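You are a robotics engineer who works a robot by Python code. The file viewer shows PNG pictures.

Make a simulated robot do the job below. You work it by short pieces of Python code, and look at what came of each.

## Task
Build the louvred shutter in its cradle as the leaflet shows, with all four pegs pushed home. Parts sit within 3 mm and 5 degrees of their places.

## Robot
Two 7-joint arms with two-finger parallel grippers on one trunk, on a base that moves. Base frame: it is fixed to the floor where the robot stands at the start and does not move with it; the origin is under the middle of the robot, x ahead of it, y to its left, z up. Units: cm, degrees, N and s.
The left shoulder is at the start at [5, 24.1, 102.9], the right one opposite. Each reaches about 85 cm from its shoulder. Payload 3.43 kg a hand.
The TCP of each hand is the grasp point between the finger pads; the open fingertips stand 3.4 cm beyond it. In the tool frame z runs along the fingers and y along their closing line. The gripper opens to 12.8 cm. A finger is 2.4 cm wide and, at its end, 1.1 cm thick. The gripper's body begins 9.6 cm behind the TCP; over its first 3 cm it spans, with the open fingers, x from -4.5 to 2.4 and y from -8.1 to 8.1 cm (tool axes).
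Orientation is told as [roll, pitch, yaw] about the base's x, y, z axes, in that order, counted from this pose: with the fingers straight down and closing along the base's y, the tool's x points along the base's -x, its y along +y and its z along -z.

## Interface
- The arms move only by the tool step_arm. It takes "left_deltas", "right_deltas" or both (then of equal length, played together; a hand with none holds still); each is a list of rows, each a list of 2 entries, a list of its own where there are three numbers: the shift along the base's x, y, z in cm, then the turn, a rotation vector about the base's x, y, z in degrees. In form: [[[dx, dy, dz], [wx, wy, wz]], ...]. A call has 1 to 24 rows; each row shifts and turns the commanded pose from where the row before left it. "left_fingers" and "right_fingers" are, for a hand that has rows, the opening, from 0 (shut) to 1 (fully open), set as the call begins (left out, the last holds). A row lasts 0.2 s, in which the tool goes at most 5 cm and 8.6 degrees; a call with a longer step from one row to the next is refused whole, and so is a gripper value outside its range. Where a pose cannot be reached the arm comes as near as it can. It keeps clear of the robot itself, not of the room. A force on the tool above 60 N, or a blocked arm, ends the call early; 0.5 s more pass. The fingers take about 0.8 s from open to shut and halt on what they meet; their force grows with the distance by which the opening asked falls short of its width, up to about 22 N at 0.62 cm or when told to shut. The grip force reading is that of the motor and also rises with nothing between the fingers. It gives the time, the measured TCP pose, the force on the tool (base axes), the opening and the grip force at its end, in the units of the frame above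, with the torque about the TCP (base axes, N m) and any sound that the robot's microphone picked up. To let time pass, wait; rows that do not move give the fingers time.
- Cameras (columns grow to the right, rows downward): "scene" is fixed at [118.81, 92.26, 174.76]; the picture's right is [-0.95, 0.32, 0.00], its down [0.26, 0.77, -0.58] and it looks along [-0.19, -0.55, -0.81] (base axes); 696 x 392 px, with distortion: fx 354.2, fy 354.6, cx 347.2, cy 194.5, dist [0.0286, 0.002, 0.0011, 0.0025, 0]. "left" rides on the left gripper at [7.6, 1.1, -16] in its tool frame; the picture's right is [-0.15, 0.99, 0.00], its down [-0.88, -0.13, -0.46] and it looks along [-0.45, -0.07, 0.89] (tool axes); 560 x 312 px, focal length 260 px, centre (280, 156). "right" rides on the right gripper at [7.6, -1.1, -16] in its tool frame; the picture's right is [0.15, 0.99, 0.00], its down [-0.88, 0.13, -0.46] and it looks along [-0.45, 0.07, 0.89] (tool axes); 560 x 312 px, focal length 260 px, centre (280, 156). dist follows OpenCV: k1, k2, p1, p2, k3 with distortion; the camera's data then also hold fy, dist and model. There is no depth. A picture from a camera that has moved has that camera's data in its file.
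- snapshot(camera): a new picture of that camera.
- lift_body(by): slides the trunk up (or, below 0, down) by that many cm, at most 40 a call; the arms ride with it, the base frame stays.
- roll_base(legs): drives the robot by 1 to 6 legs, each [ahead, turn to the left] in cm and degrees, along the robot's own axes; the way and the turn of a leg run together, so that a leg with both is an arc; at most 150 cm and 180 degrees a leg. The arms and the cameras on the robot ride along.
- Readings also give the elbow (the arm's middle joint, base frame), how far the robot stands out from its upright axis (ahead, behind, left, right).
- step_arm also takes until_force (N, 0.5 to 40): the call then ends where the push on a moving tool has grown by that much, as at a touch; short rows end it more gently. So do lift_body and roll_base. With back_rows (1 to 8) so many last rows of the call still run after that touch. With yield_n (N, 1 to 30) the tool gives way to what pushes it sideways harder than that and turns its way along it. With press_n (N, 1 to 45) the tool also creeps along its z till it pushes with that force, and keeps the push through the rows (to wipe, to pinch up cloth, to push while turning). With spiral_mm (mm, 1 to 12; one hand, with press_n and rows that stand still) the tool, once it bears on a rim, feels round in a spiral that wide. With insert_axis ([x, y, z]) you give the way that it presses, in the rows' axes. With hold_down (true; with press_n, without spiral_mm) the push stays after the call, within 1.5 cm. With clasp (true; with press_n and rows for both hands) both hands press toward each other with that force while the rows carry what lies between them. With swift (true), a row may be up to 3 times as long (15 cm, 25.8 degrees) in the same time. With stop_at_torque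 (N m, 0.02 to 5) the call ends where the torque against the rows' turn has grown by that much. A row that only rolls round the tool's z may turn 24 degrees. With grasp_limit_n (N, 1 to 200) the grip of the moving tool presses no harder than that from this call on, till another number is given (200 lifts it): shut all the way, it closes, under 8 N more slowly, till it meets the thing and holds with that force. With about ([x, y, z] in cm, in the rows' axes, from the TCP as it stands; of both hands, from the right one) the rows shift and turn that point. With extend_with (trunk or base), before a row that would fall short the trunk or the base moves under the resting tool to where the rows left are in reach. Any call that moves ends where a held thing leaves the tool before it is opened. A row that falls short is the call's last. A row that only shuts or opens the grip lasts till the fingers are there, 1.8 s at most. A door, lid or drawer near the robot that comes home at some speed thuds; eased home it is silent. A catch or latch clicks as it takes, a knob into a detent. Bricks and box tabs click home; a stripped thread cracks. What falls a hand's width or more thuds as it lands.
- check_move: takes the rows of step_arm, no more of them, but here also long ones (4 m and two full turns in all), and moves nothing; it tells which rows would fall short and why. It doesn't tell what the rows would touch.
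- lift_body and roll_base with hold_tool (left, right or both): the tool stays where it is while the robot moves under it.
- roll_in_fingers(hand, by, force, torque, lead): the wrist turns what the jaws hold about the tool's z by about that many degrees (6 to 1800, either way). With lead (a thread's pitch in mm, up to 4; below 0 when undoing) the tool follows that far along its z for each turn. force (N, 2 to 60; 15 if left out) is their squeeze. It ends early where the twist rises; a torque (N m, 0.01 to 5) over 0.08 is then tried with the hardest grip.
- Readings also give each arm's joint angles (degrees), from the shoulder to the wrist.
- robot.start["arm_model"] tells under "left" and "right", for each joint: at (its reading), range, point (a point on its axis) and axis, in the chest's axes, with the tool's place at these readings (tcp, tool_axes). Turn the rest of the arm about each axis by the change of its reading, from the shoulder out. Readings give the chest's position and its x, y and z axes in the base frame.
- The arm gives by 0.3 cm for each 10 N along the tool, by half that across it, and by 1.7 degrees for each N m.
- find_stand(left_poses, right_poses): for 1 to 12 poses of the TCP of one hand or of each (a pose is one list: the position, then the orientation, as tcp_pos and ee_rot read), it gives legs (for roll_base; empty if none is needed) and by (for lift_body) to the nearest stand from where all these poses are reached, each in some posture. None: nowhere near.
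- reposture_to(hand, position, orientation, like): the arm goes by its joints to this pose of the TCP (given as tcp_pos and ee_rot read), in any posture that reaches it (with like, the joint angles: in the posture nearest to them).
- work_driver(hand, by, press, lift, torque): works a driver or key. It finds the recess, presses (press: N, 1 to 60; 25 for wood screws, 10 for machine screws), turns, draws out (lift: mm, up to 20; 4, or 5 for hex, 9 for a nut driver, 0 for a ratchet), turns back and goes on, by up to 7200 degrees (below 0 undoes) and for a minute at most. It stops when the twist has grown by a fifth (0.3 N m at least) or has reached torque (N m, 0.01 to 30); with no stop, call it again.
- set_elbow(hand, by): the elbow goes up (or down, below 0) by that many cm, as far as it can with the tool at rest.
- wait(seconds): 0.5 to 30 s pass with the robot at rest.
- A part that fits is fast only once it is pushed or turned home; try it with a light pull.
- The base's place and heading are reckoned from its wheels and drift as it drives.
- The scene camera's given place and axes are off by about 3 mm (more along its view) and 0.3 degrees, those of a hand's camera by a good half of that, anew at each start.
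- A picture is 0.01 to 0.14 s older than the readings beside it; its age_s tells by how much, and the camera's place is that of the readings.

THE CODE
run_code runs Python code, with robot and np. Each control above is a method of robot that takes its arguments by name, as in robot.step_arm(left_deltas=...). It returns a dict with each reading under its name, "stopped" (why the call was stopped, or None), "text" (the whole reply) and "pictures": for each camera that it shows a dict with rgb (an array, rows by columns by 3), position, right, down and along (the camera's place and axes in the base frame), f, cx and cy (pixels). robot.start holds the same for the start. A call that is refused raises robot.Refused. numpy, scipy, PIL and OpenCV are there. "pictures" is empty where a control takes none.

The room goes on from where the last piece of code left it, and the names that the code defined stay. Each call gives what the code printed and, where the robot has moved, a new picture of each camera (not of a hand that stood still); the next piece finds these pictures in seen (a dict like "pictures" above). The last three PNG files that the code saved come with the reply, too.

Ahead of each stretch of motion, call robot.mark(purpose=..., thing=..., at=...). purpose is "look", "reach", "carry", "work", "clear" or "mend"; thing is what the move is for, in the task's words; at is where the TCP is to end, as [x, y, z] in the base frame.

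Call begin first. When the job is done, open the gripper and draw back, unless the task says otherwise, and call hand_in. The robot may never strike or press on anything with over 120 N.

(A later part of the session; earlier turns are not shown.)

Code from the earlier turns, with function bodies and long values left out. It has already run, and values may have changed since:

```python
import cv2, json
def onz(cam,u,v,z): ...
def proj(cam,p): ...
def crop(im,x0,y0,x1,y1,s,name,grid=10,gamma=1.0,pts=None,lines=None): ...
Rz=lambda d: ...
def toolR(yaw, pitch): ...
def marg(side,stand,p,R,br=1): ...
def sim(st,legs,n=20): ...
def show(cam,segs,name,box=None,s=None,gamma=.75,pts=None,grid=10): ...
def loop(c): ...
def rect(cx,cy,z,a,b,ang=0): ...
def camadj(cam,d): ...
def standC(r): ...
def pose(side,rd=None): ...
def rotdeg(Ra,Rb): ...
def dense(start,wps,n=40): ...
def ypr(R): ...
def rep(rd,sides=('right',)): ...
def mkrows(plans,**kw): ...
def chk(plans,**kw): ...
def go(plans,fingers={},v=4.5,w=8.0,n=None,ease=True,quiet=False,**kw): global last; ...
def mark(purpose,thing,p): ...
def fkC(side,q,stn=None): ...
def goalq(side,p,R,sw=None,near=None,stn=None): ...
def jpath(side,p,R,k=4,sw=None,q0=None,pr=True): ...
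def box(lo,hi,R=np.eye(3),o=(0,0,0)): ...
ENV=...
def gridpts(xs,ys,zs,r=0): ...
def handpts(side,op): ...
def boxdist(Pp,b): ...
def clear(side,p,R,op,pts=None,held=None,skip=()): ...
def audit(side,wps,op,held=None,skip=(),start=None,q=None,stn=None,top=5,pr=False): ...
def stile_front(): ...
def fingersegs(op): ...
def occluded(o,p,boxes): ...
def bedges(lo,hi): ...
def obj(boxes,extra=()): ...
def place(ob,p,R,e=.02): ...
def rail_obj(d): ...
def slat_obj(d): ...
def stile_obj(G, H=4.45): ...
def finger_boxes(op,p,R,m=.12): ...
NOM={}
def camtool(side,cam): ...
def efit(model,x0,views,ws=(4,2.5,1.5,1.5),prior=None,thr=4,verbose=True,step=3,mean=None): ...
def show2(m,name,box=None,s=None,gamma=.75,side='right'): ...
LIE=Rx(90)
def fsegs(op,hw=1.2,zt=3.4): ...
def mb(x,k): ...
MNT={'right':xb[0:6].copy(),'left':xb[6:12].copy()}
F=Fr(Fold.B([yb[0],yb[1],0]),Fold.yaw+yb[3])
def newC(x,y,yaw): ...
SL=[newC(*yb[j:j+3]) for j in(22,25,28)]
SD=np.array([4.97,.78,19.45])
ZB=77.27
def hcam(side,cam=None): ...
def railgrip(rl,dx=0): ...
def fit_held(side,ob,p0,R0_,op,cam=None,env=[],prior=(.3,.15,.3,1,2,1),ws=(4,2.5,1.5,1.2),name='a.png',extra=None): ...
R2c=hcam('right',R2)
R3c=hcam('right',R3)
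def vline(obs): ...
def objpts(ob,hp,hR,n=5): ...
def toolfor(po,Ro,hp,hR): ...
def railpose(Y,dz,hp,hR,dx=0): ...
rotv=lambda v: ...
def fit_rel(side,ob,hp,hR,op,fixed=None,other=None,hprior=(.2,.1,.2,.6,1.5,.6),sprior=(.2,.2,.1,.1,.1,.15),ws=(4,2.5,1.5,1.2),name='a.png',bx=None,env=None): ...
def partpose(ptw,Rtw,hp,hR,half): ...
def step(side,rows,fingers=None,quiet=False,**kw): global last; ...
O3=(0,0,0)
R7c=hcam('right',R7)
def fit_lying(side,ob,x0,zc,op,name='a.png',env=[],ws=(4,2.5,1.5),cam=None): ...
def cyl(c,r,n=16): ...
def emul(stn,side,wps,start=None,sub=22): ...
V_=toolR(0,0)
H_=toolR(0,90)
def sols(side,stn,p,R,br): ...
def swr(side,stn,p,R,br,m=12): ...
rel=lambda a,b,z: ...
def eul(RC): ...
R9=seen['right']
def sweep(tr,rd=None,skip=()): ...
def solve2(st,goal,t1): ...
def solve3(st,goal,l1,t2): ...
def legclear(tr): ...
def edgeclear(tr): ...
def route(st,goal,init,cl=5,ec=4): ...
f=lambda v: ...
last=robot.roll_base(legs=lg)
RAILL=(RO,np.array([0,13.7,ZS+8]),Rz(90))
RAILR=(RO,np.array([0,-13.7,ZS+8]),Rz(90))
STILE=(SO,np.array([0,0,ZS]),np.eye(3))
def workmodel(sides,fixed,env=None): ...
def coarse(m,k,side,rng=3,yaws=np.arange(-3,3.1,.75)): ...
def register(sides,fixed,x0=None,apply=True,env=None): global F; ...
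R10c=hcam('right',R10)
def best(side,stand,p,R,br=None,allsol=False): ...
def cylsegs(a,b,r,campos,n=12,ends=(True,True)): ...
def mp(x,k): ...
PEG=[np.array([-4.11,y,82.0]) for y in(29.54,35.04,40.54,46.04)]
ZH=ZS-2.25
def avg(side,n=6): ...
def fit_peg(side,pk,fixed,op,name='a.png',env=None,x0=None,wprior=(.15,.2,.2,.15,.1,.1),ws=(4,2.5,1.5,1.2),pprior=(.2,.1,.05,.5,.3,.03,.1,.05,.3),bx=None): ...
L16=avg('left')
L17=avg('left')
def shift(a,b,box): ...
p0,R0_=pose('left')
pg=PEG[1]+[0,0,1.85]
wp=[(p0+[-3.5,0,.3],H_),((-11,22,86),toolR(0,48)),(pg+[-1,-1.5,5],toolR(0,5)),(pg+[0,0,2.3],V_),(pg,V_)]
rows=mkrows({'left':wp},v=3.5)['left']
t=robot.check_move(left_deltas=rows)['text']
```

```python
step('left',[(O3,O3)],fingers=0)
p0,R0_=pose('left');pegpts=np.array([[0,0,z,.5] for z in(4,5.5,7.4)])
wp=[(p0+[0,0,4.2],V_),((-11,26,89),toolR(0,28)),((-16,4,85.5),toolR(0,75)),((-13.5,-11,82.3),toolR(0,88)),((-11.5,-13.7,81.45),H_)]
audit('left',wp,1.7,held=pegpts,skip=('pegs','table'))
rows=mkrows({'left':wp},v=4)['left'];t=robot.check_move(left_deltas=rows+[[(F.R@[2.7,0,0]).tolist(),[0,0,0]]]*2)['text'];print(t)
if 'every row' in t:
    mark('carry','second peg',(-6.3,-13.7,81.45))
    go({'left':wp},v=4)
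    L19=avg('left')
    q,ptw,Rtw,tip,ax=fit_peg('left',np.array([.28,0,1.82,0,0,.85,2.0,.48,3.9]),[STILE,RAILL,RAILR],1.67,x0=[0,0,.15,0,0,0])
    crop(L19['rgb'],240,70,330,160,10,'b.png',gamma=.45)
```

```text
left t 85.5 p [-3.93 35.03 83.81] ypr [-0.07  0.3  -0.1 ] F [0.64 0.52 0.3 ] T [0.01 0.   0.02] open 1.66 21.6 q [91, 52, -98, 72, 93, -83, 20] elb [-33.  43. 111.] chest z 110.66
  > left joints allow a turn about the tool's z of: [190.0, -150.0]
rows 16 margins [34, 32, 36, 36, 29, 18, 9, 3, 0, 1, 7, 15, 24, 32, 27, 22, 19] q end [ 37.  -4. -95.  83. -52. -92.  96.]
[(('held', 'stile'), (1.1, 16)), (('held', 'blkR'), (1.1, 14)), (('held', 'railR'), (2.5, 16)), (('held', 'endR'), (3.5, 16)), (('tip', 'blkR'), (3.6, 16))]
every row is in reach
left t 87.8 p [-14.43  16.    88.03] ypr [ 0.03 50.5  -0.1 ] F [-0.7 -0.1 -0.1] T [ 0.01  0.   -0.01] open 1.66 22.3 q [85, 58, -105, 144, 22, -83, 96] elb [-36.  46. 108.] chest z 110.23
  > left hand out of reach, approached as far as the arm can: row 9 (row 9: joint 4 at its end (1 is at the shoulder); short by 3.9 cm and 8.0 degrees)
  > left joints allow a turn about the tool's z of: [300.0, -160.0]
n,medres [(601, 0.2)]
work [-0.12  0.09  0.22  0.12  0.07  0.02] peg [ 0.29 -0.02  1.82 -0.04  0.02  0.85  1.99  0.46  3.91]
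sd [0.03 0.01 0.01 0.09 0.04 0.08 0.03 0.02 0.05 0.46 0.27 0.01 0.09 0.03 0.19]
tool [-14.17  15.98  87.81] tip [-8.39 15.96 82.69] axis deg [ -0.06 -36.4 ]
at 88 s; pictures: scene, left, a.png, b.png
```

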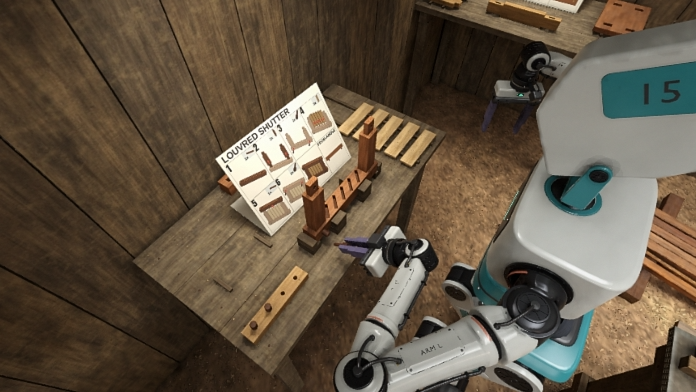

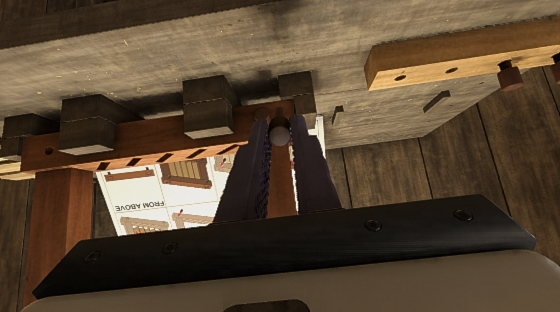

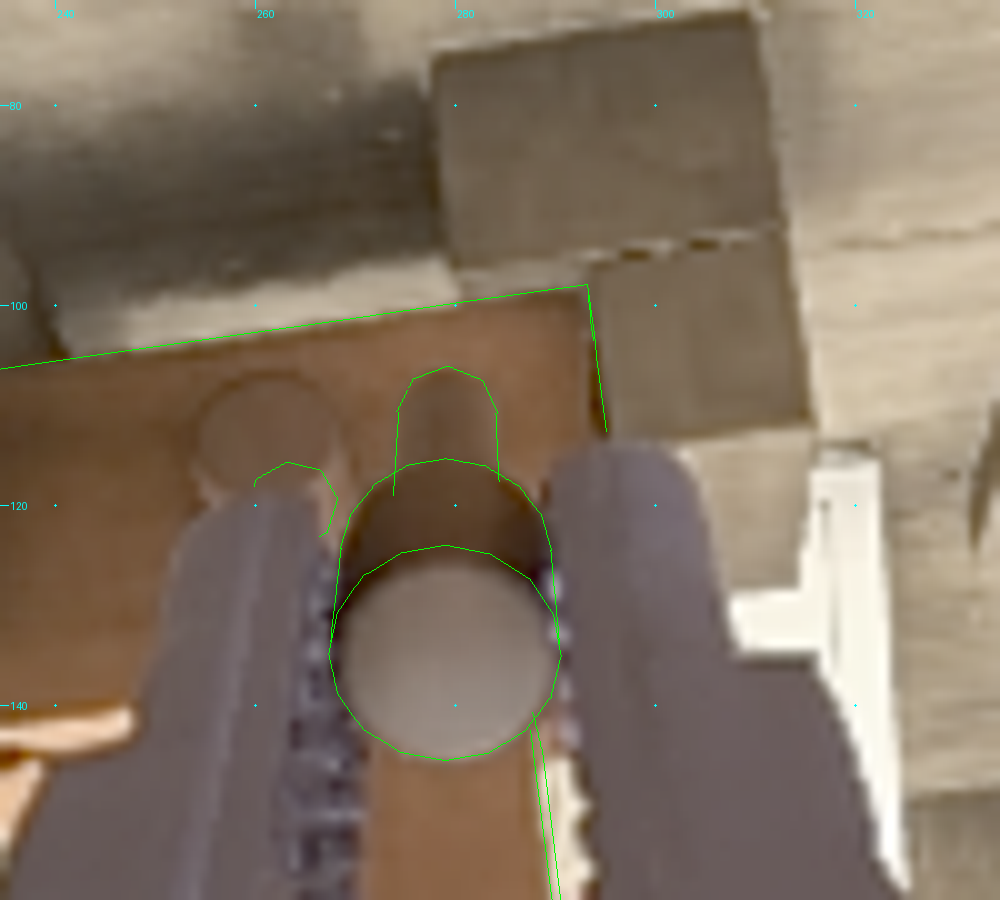

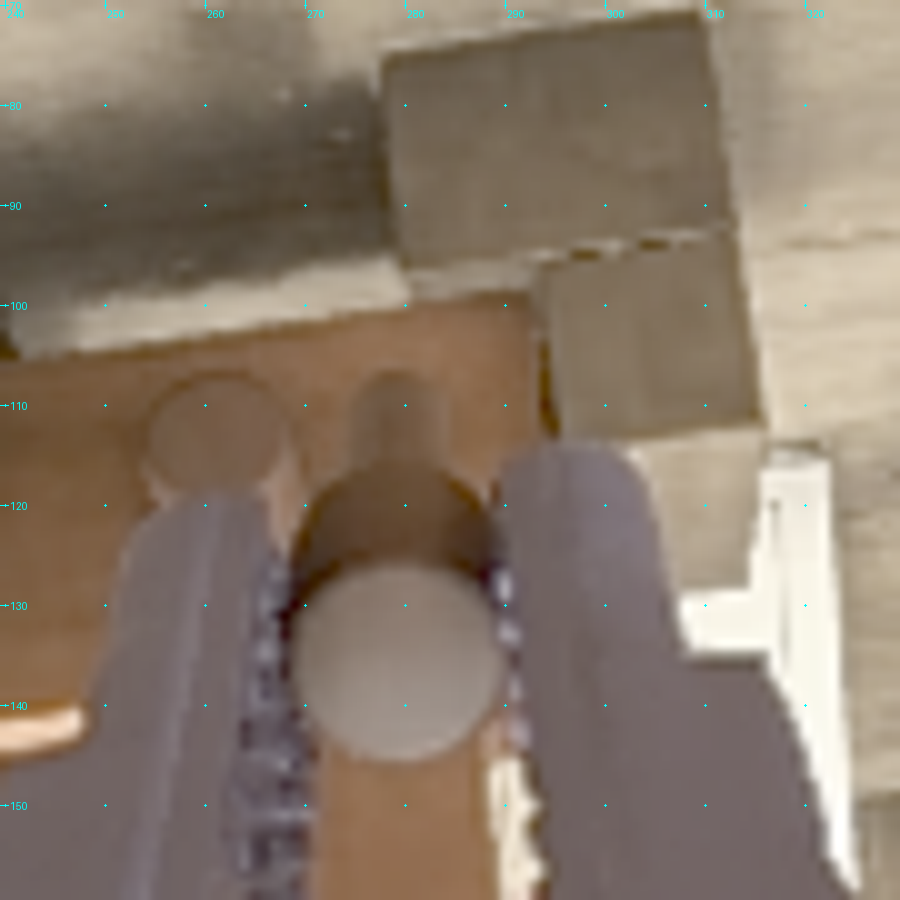

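```python
wp=[((-13.8,11,84.5),toolR(0,66)),((-14.2,-2,82.3),toolR(0,86)),((-13.5,-11.5,81.6),H_),((-11.5,-13.7,81.45),H_)]
audit('left',wp,1.7,held=pegpts,skip=('pegs','table'))
rows=mkrows({'left':wp},v=4)['left'];t=robot.check_move(left_deltas=rows+[[(F.R@[2.7,0,0]).tolist(),[0,0,0]]]*2)['text'];print(t)
if 'every row' in t:
    go({'left':wp},v=4)
    L19=avg('left')
    q,ptw,Rtw,tip,ax=fit_peg('left',np.array([.29,-.02,1.82,0,0,.85,2.0,.47,3.9]),[STILE,RAILL,RAILR],1.67,x0=[0,0,.15,0,0,0])
    crop(L19['rgb'],240,70,330,160,10,'b.png',gamma=.45)
```

```text
rows 9 margins [-1, 1, 5, 11, 20, 29, 33, 27, 22, 19] q end [ 38.  -4. -95.  84. -52. -92.  95.]
[(('held', 'blkR'), (0.9, 7)), (('held', 'stile'), (1.1, 9)), (('held', 'blkL'), (1.4, 3)), (('held', 'peg1'), (2.3, 2)), (('held', 'railR'), (2.5, 9))]
every row is in reach
left t 90.1 p [-11.36 -13.77  81.29] ypr [-160.37   89.7   160.7 ] F [-0.08 -0.44  0.1 ] T [0.02 0.02 0.01] open 1.66 21.9 q [40, -5, -99, 82, -49, -94, 98] elb [-34.  15.  87.] chest z 110.59
  > left joints allow a turn about the tool's z of: [160.0, -80.0]
n,medres [(455, 0.18)]
work [-0.05 -0.04  0.08 -0.09  0.12  0.04] peg [ 0.32 -0.    1.82 -0.2   0.15  0.85  1.94  0.51  3.84]
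sd [0.02 0.01 0.01 0.11 0.03 0.08 0.03 0.01 0.05 0.45 0.24 0.01 0.08 0.02 0.21]
tool [-11.1  -13.8   81.07] tip [ -3.49 -13.72  80.8 ] axis deg [0.59 0.46]
at 90 s; pictures: scene, left, a.png, b.png
```

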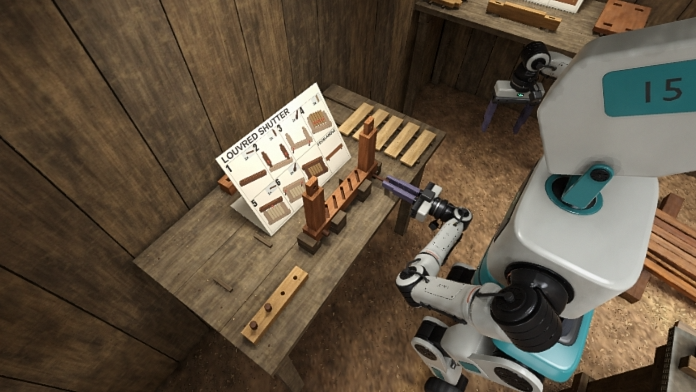

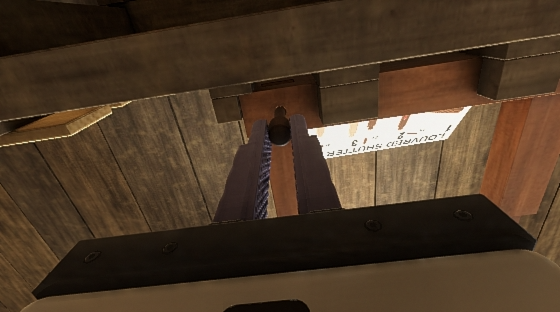

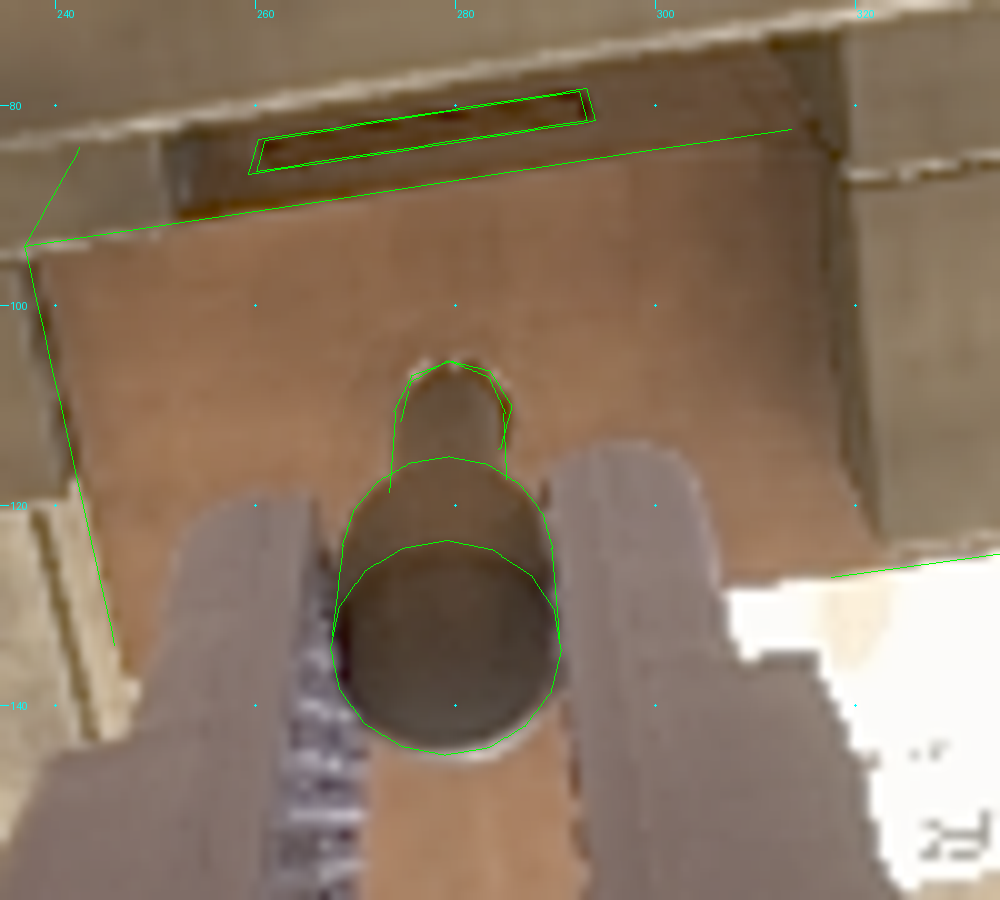

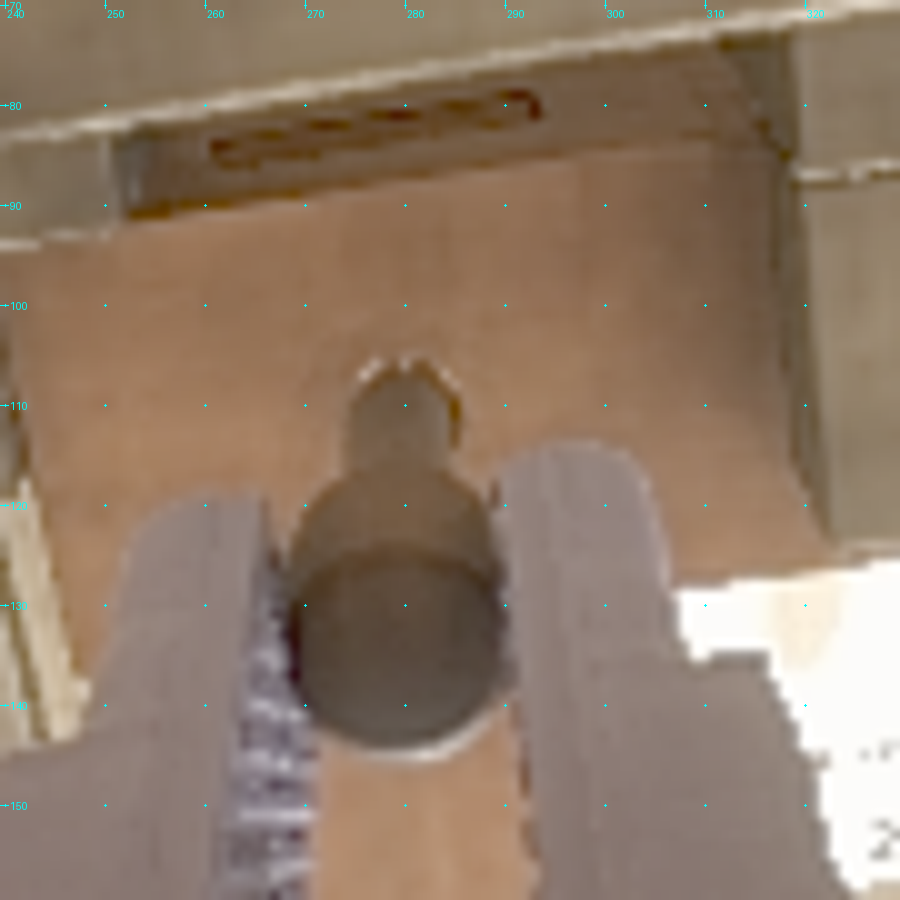

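```python
mark('work','second peg',(-6.3,-13.7,81.5))
step('left',[((.3,.03,.29),O3),((.5,0,0),O3),((.5,0,0),O3)]+[((.85,0,0),O3)]*4+[((.3,0,0),O3)]*4,until_force=14)
L20=avg('left');crop(L20['rgb'],240,70,330,160,10,'a.png',gamma=.45)
```

```text
STOPPED: stopped in row 11 (left hand): the force on the tool changed by as much as was asked; the commanded pose now lies on the row's line, as far along as the tool got
left t 93.6 p [ -6.39 -13.67  81.46] ypr [-146.27   89.7   146.6 ] F [-2.02 -0.36 -0.8 ] T [-0.03  0.02 -0.01] open 1.66 21.8 q [44, -5, -96, 76, -46, -88, 100] elb [-33.  15.  88.] chest z 110.59
  > left joints allow a turn about the tool's z of: [180.0, -80.0]
  > stopped in row 11 (left hand): the force on the tool changed by as much as was asked; the commanded pose now lies on the row's line, as far along as the tool got
at 94 s; pictures: scene, left, a.png
```

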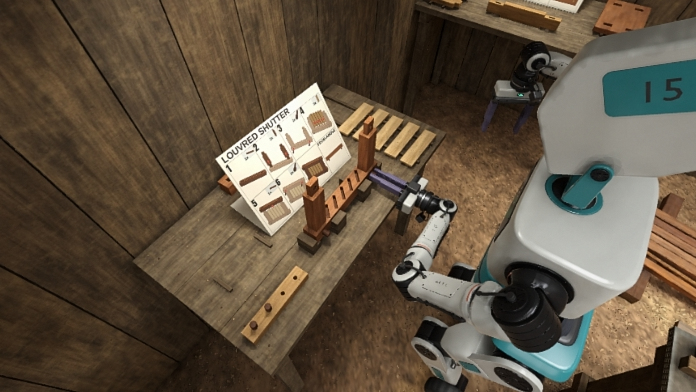

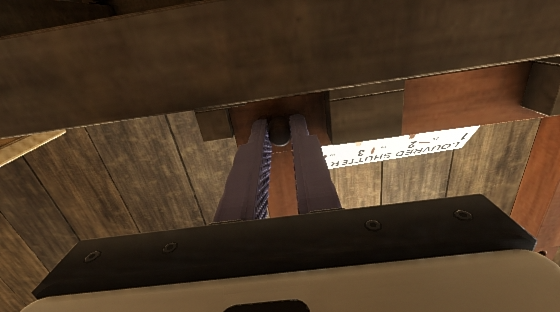

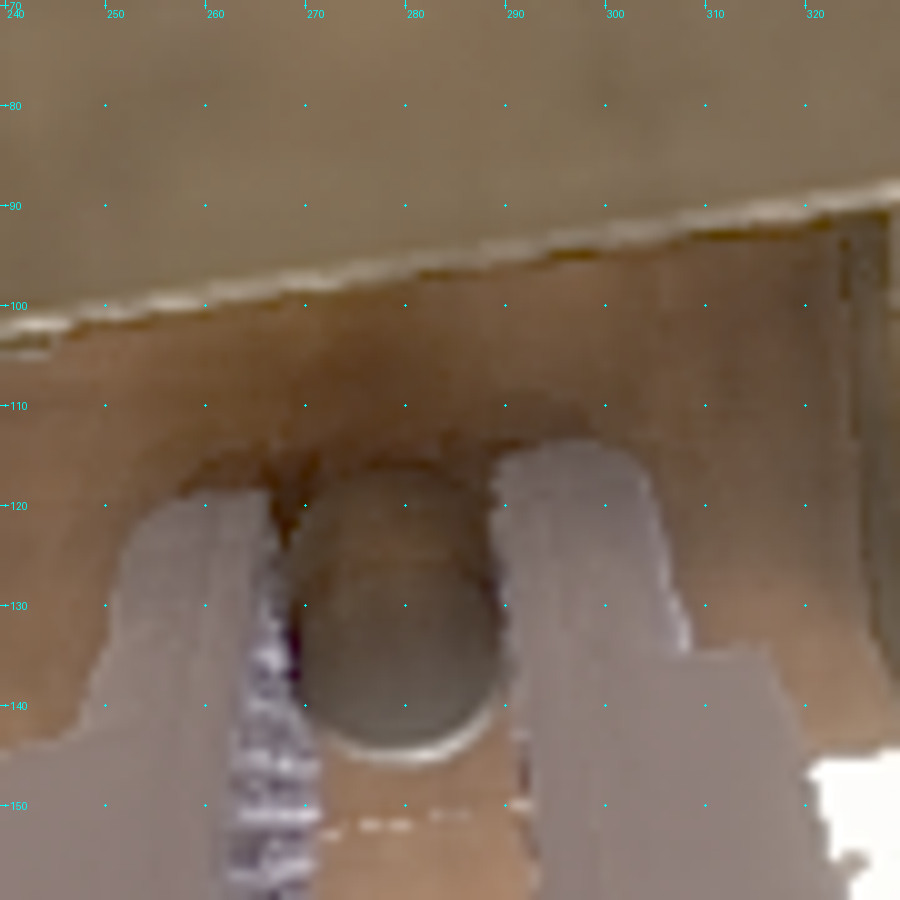

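```python
def slatposes(ph):
    Rp=toolR(-90,ph-90);Rq=toolR(45,ph)
    return [((-9,-48,78.4),Rp),((-9,-51,81.5),Rp),((19,-48,78.4),Rp),((19,-51,81.5),Rp),((-.5,7.9,102.4),Rq),((-.5,7.9,106),Rq),((-.5,-8.9,102.4),Rq),((-.5,-8.9,106),Rq)]
res=[]
for ph in(12,):
  for z in(111,116):
    for h in(20,30,40):
      for X,Y in((-37,-31),(-37,-25),(-42,-31),(-42,-25),(-46,-30),(-40,-36)):
        s_=(X,Y,h,z);m=[round(marg('right',s_,p,R)) for p,R in slatposes(ph)];res.append((min(m),ph,s_,m))
for r_ in sorted(res,key=lambda r:-r[0])[:12]: print(r_)
```

```text
(14, 12, (-46, -30, 40, 111), [16, 14, 24, 20, 24, 22, 33, 31])
(13, 12, (-42, -25, 30, 111), [17, 13, 22, 18, 19, 18, 36, 37])
(13, 12, (-42, -31, 40, 111), [15, 13, 34, 30, 21, 19, 33, 35])
(13, 12, (-42, -31, 40, 116), [18, 13, 29, 26, 23, 22, 37, 34])
(12, 12, (-37, -25, 30, 116), [14, 12, 26, 23, 19, 18, 30, 32])
(10, 12, (-37, -31, 40, 116), [12, 10, 37, 30, 21, 20, 33, 35])
(7, 12, (-37, -25, 30, 111), [11, 7, 31, 27, 18, 17, 33, 36])
(7, 12, (-37, -31, 40, 111), [11, 7, 31, 26, 20, 18, 37, 35])
(7, 12, (-40, -36, 40, 116), [17, 15, 42, 39, 9, 7, 36, 37])
(6, 12, (-42, -25, 40, 111), [9, 6, 21, 16, 32, 31, 30, 30])
(6, 12, (-37, -25, 40, 116), [9, 6, 24, 20, 32, 31, 21, 23])
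(5, 12, (-37, -25, 40, 111), [8, 5, 25, 20, 30, 29, 25, 29])
at 94 s; pictures: none, as the robot has not moved
```

```python
ENV['peg2']=box((-4.5,-14.55,80.25),(-2.5,-12.85,82))
st=standC(last);hd=st[2];A2=(-44,-28,35,st[3])
rel=lambda a,b,z,s=None:np.r_[np.array((s or st)[:2])+Rz((s or st)[2])[:2,:2]@[a,b],z]
def simcam(side,p,R):
    M=R@NOM[side][1];return dict(position=p+R@NOM[side][0],right=M[:,0],down=M[:,1],along=M[:,2],f=259.7,cx=280.,cy=156.)
for ya,pi in((-30,40),(-45,40),(-45,50)):
    c=simcam('left',rel(44,34,112,A2),toolR(35+ya,pi));print(ya,pi,proj(c,[[0,8.4,83],[0,-8.4,83],[0,8.4,101],[0,-8.4,101]]).round(0).tolist(),swr('left',st,rel(44,34,112),toolR(hd+ya,pi),-1))
p0,R0_=pose('left')
wp=[(p0+[-3.7,0,.5],H_),((-10,-3,90),toolR(-8,70)),((-11,14,103),toolR(-22,50)),(rel(44,34,112),toolR(hd-35,42))]
audit('left',wp,3.5);chk({'left':wp})
lg=route(st,A2,[(0,-60),(28,0),(0,95)],cl=6)
print(proj(R7c,[[28.09,-11.89,76.3],[28.09,-11.89,80],[27,-11.89,80],[26,-11.89,80]]))
```

```text
-30 40 [[191.0, 86.0], [110.0, 93.0], [187.0, 166.0], [94.0, 175.0]] 50..110 [125, 84, -87, 114, 107, -82, 5]
-45 40 [[231.0, 92.0], [166.0, 110.0], [233.0, 169.0], [159.0, 183.0]] 50..110 [-11, 101, 40, 106, 123, -76, -19]
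-45 50 [[223.0, 58.0], [155.0, 77.0], [229.0, 140.0], [155.0, 155.0]] 40..100 [37, 82, 1, 110, 113, -80, -16]
rows 15 margins [18, 19, 25, 31, 26, 17, 10, 6, 5, 6, 9, 13, 18, 24, 29, 32] q end [ 69.  81. -27. 112. 105. -88.  -0.]
[(('tip', 'stile'), (0.5, 0)), (('tip', 'blkR'), (0.8, 0)), (('tip', 'peg2'), (0.8, 0)), (('tip', 'endR'), (1.0, 0)), (('tip', 'railR'), (1.4, 0))]
rows 15
every row is in reach
[[0.2, -58.4], [28.2, 0.0], [-0.3, 93.4]] [-43.94 -28.03  35.03] 7.6 11.4
[[250.5   21.52]
 [251.39  -1.23]
 [244.74  -2.13]
 [238.61  -2.96]]
at 94 s; pictures: scene
```

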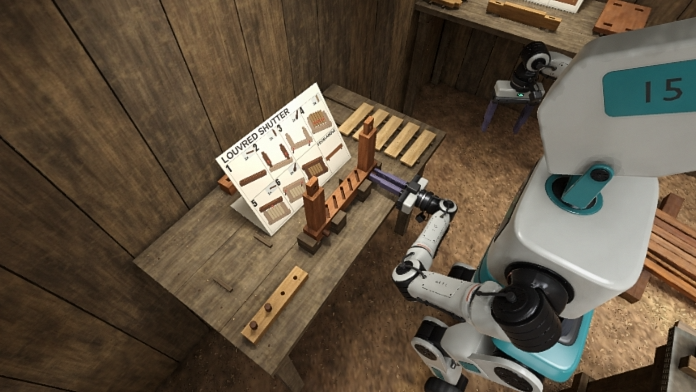

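```python
wp=[(p0+[-3.7,0,.5],H_),((-9,-9,93),toolR(-5,68)),((-8.5,8,108),toolR(-16,46)),(rel(45,35,112.5),toolR(hd-30,40))]
audit('left',wp,3.5);t=robot.check_move(left_deltas=mkrows({'left':wp},v=4)['left'])['text'];print(t)
if 'every row' in t:
    mark('clear','second peg',wp[-1][0])
    step('left',[(O3,O3)],fingers=.27,quiet=True)
    go({'left':wp},v=4)
    st=standC(last);lg=route(st,A2,[(0,-60),(28,0),(0,95)],cl=6);lg=[[0,lg[0][1]],[lg[1][0],0],[0,lg[2][1]]];sweep(sim(st[:3],lg))
```

```text
rows 16 margins [18, 19, 22, 24, 22, 25, 21, 19, 18, 20, 21, 22, 24, 26, 29, 32, 34] q end [125.  83. -88. 110. 107. -82.   3.]
[(('tip', 'stile'), (0.5, 0)), (('tip', 'blkR'), (0.8, 0)), (('tip', 'peg2'), (0.8, 0)), (('tip', 'endR'), (1.0, 0)), (('tip', 'railR'), (1.4, 0))]
every row is in reach
left t 98.4 p [-13.73  31.05 112.66] ypr [-29.77  40.5   -0.4 ] F [-0.12 -0.16  0.8 ] T [-0.04  0.   -0.01] open 3.49 0.2 q [66, 73, -19, 110, 97, -96, 6] elb [-44.  50. 108.] chest z 110.42
  > left joints allow a turn about the tool's z of: [170.0, -160.0]
[[0.2, -58.4], [28.3, 0.0], [-0.3, 93.4]] [-43.97 -27.99  35.03] 7.7 11.5
[(('left', 'upper', 'tenR'), (-1.0, 38)), (('left', 'fore', 'tenL'), (-0.3, 46)), (('left', 'upper', 'tenL'), (-0.3, 46)), (('left', 'fore', 'tenR'), (2.5, 37)), (('left', 'fore', 'railL'), (3.2, 46))]
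leg clearance,Xmin,Xmax,Ymin,Ymax {'kneeR': (7.6, -63.0, -14.0, -58.0, -23.0), 'kneeL': (8.2, -36.0, -14.0, -38.0, 15.0), 'wheelRf': (15.5, -76.0, -25.0, -53.0, -22.0), 'wheelLf': (25.2, -53.0, -20.0, -20.0, 20.0), 'hipR': (20.5, -76.0, -30.0, -49.0, -17.0), 'hipL': (29.0, -57.0, -25.0, -19.0, 17.0), 'backL': (51.5, -87.0, -46.0, -32.0, 28.0), 'backR': (49.1, -90.0, -58.0, -56.0, 12.0)}
at 98 s; pictures: scene, left
```

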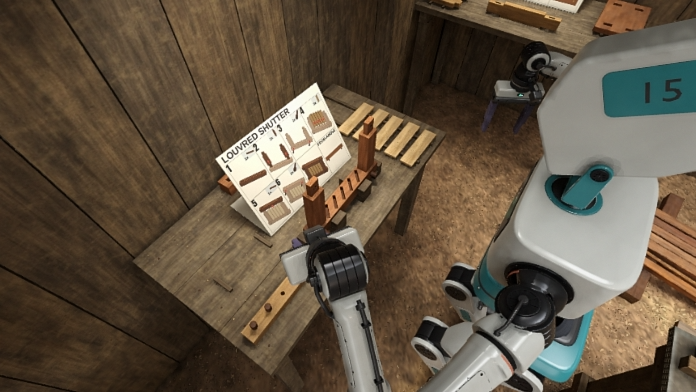

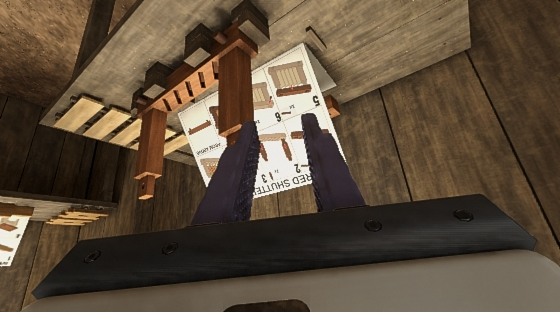

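```python
L21=seen['left'];L21c=hcam('left')
mark('reach','first slat',(-9,-48,78.4))
last=robot.set_elbow(hand='left',by=9);rep(last,('left',))
sweep(sim(st[:3],lg))
crop(L21['rgb'],280,20,370,150,8,'a.png',gamma=.6)
```

```text
left t 101.5 p [-13.79  30.95 112.42] ypr [-29.77  40.1   -0.3 ] F [-0.08 -0.44 -0.3 ] T [ 0.02 -0.    0.04] open 3.49 0.0 q [166, 80, -133, 110, 112, -76, 0] elb [-51.  51. 116.] chest z 110.43
[(('left', 'upper', 'tenR'), (4.8, 40)), (('left', 'tip', 'tenR'), (5.1, 16)), (('left', 'tip', 'tenL'), (5.2, 54)), (('left', 'fore', 'tenL'), (7.0, 26)), (('left', 'upper', 'tenL'), (7.0, 26))]
leg clearance,Xmin,Xmax,Ymin,Ymax {'kneeR': (7.6, -63.0, -14.0, -58.0, -23.0), 'kneeL': (8.2, -36.0, -14.0, -38.0, 15.0), 'wheelRf': (15.5, -76.0, -25.0, -53.0, -22.0), 'wheelLf': (25.2, -53.0, -20.0, -20.0, 20.0), 'hipR': (20.5, -76.0, -30.0, -49.0, -17.0), 'hipL': (29.0, -57.0, -25.0, -19.0, 17.0), 'backL': (51.5, -87.0, -46.0, -32.0, 28.0), 'backR': (49.1, -90.0, -58.0, -56.0, 12.0)}
at 102 s; pictures: scene, a.png
```

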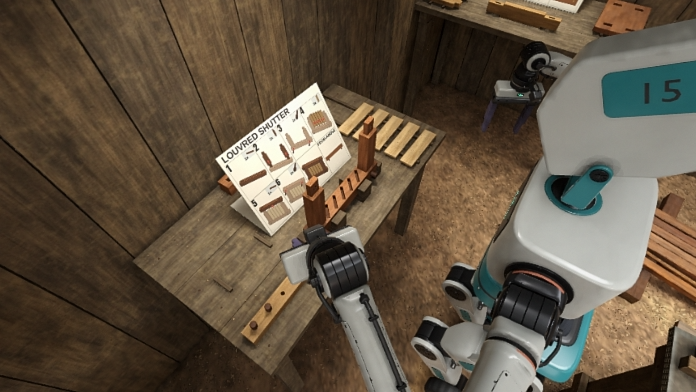

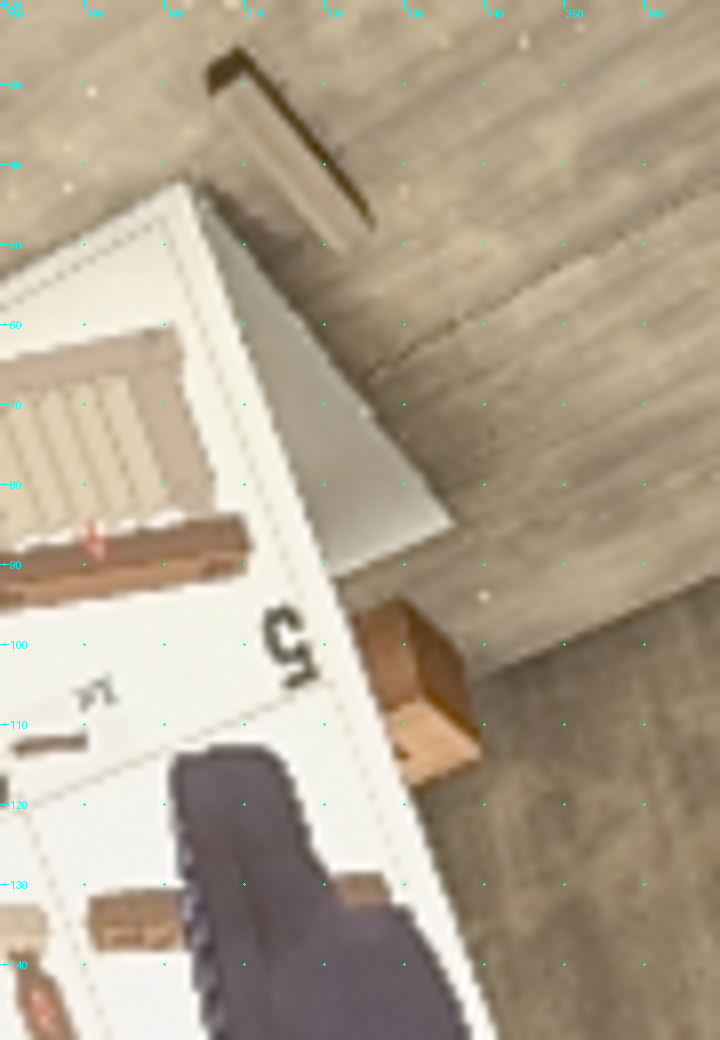

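```python
last=robot.roll_base(legs=lg);rep(last,('left','right'));print(standC(last))
avg('left',3);avg('right',3)
x=register(['left'],[STILE,RAILL,RAILR]);print(standC(last))
L22=seen['left'];R22=seen['right'];L22c=hcam('left');R22c=hcam('right')
```

```text
left t 110.0 p [-28.62  27.23 112.59] ypr [ 6.83 40.2  -0.3 ] F [-0.16  0.62 -0.5 ] T [ 0.01 -0.01 -0.02] open 3.49 0.1 q [168, 81, -135, 111, 112, -76, 0] elb [-70.  21. 117.] chest z 110.73
right t 110.0 p [  2.73 -45.17  94.96] ypr [-24.47  -0.3    0.1 ] F [ 0.8 -0.1 -0.3] T [-0.01 -0.    0.  ] open 8.97 0.0 q [121, 101, -101, 130, -81, 109, -88] elb [-10. -70. 108.] chest z 110.73
(np.float64(-43.96832902018775), np.float64(-27.589611014402173), np.float64(36.32611902113355), 110.73)
coarse (np.float32(119.433945), np.float64(-0.5), np.float64(0.25), np.float64(0.75))
n,medres [(642, 0.2)]
reg [-0.82  0.49  0.19  1.06  0.02 -0.06] [0.03 0.02 0.02 0.07 0.04 0.06]
(np.float64(-43.6656243345711), np.float64(-27.271387982987253), np.float64(35.26401941686676), 110.73)
at 110 s; pictures: scene, right, left, a.png
```

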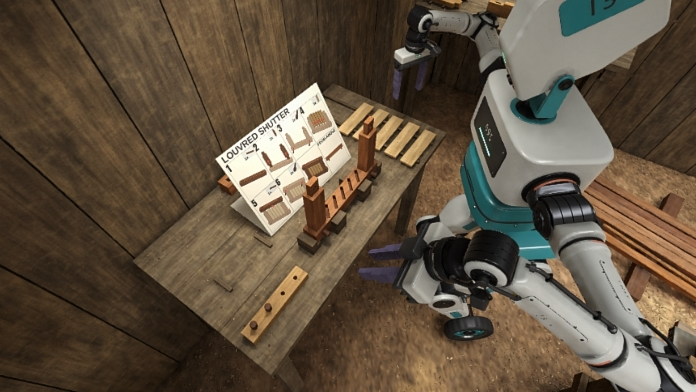

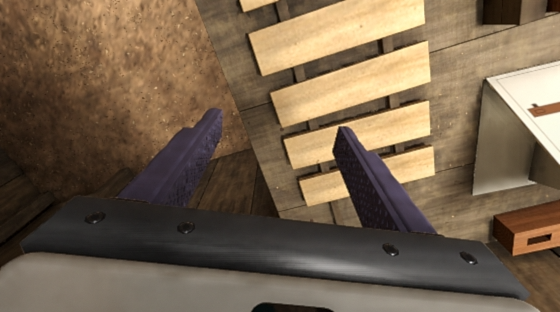

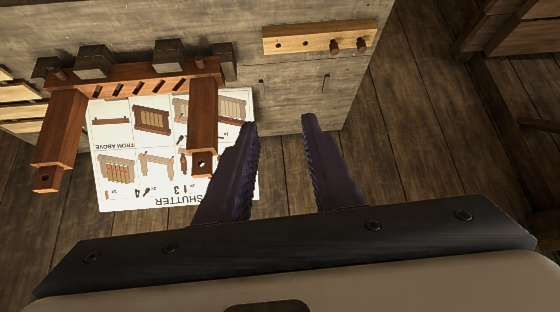

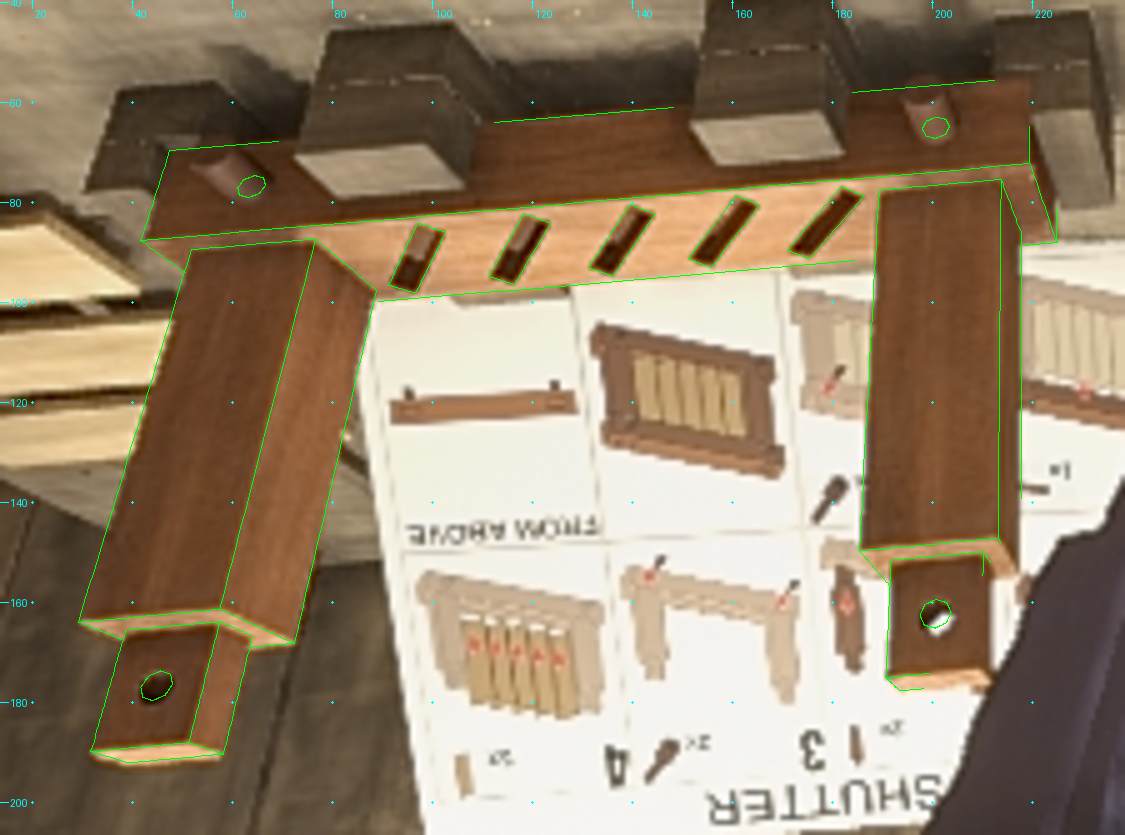

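```python
SLO=slat_obj(SD)
VS=[('right',R22c,camtool('right',F.cam(R22)),8.97),('right',R10c,None,8.97),('right',R2c,None,6.61)]
def ms(x,k):
    side,c,tp,op=VS[k];S=[];B=[]
    off=x[19+4*k:23+4*k]
    for j in range(5):
        a,b=place(slat_obj(x[16:19]),np.array([x[3*j],x[3*j+1],x[15]])@Rz(off[3]).T+off[:3],Rz(x[3*j+2]+off[3])@LIE);S.append(a);B+=b
    cam=camadj(c,-MNT[side]);pt,Rt=camtool(side,cam)
    return c,np.concatenate(S),B+finger_boxes(op,pt,Rt)
x0=np.r_[[-8.9,-36.9,0],[-1.95,-37.1,0],np.ravel(SL[::-1]),ZB+.39,SD,np.zeros(12)]
xsl=efit(ms,x0,[dict(side='right')]*3,prior=[1,1,2]*5+[.3,.1,.05,.2]+[.001]*4+[.4,.4,.1,.4]*2,ws=(4,2.5,1.5));print(xsl[:15].reshape(5,3),xsl[15:19],xsl[19:].reshape(3,4))
show2(ms(xsl,0),'a.png')
crop(R22['rgb'],440,60,560,260,6,'b.png',gamma=.65)
print('rest',[onz(R22c,*uv,ZB) for uv in[(294,70),(303,68),(381,43),(392,41)]])
```

```text
n,medres [(530, 0.1), (536, 0.14), (602, 0.11)]
[[ -9.14 -36.93  -1.16]
 [ -2.16 -37.23  -0.03]
 [  4.82 -36.95   0.88]
 [ 11.8  -37.26  -1.12]
 [ 18.77 -36.96  -0.09]] [77.61  4.98  0.77 19.46] [[-0.    0.   -0.   -0.  ]
 [-0.16 -0.15  0.24  0.17]
 [ 0.02  0.08  0.    0.16]]
rest [array([  0.91, -42.98,  77.27]), array([  1.01, -41.85,  77.27]), array([  1.04, -32.23,  77.27]), array([  1.21, -30.95,  77.27])]
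at 110 s; pictures: a.png, b.png
```

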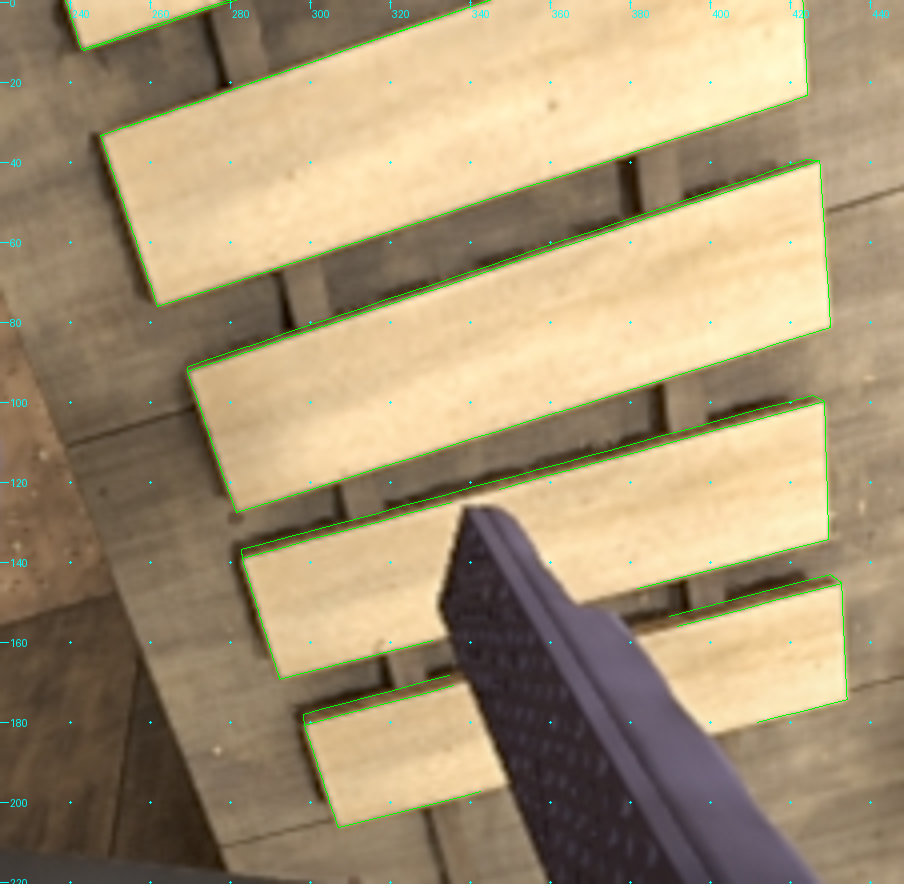

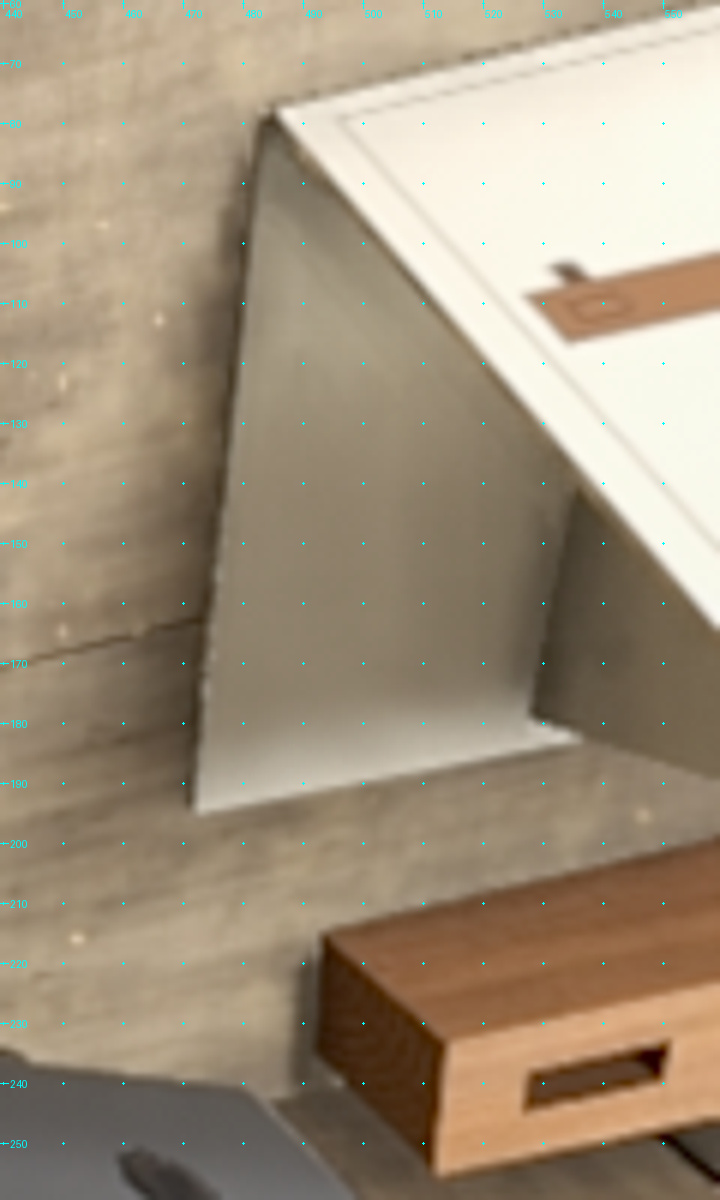

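```python
SLATS=xsl[:15].reshape(5,3).copy();ZSL=xsl[15];SD=np.array([4.98,.78,19.47]);SLO=slat_obj(SD)
R22=avg('right',10);R22c=hcam('right')
crop(R22['rgb'],485,190,560,262,15,'a.png',gamma=.6)
S2O=obj([((-2.5,-17.5,-4.5),(2.5,17.5,0))],sum([loop(rect(0,s*13.7,0,1.65,3.5)) for s in(-1,1)],[]))
V2=[(R22c,'right'),(R7c,'right'),(R2c,'right'),(L21c,'left'),(R3c,'right'),(hcam('right',R9) if False else R3c,'right')][:5]
def m2(x,k):
    c=V2[k][0];s,b=place(S2O,x[:3]+x[4+3*k:7+3*k],Rz(x[3]));return c,s,b+[ENV['leaflet']]+([box((32.2,-49.5,77.2),(37.3,-24.4,80.8))] if k in(1,2,4) else [])
x2=efit(m2,np.r_[36.5,.3,80.6,0,np.zeros(15)],[dict(side=v[1]) for v in V2],prior=[2,2,1,2]+[.1]*15,ws=(6,4,2,1.5),step=2);print(x2)
show2(m2(x2,0),'b.png');show2(m2(x2,3),'c.png',side='left')
print(proj(R22c,[x2[0]-2.5,x2[1]-13.7,x2[2]-2.25]))
```

```text
n,medres [(89, 0.12), (71, 0.17), (67, 0.12), (25, 0.11), (58, 0.1)]
[36.34  0.67 80.51  1.2   0.03 -0.05 -0.03  0.08  0.02  0.   -0.04  0.01 -0.04 -0.07 -0.08 -0.07 -0.    0.1   0.15]
[529.19 216.35]
at 110 s; pictures: a.png, b.png, c.png
```

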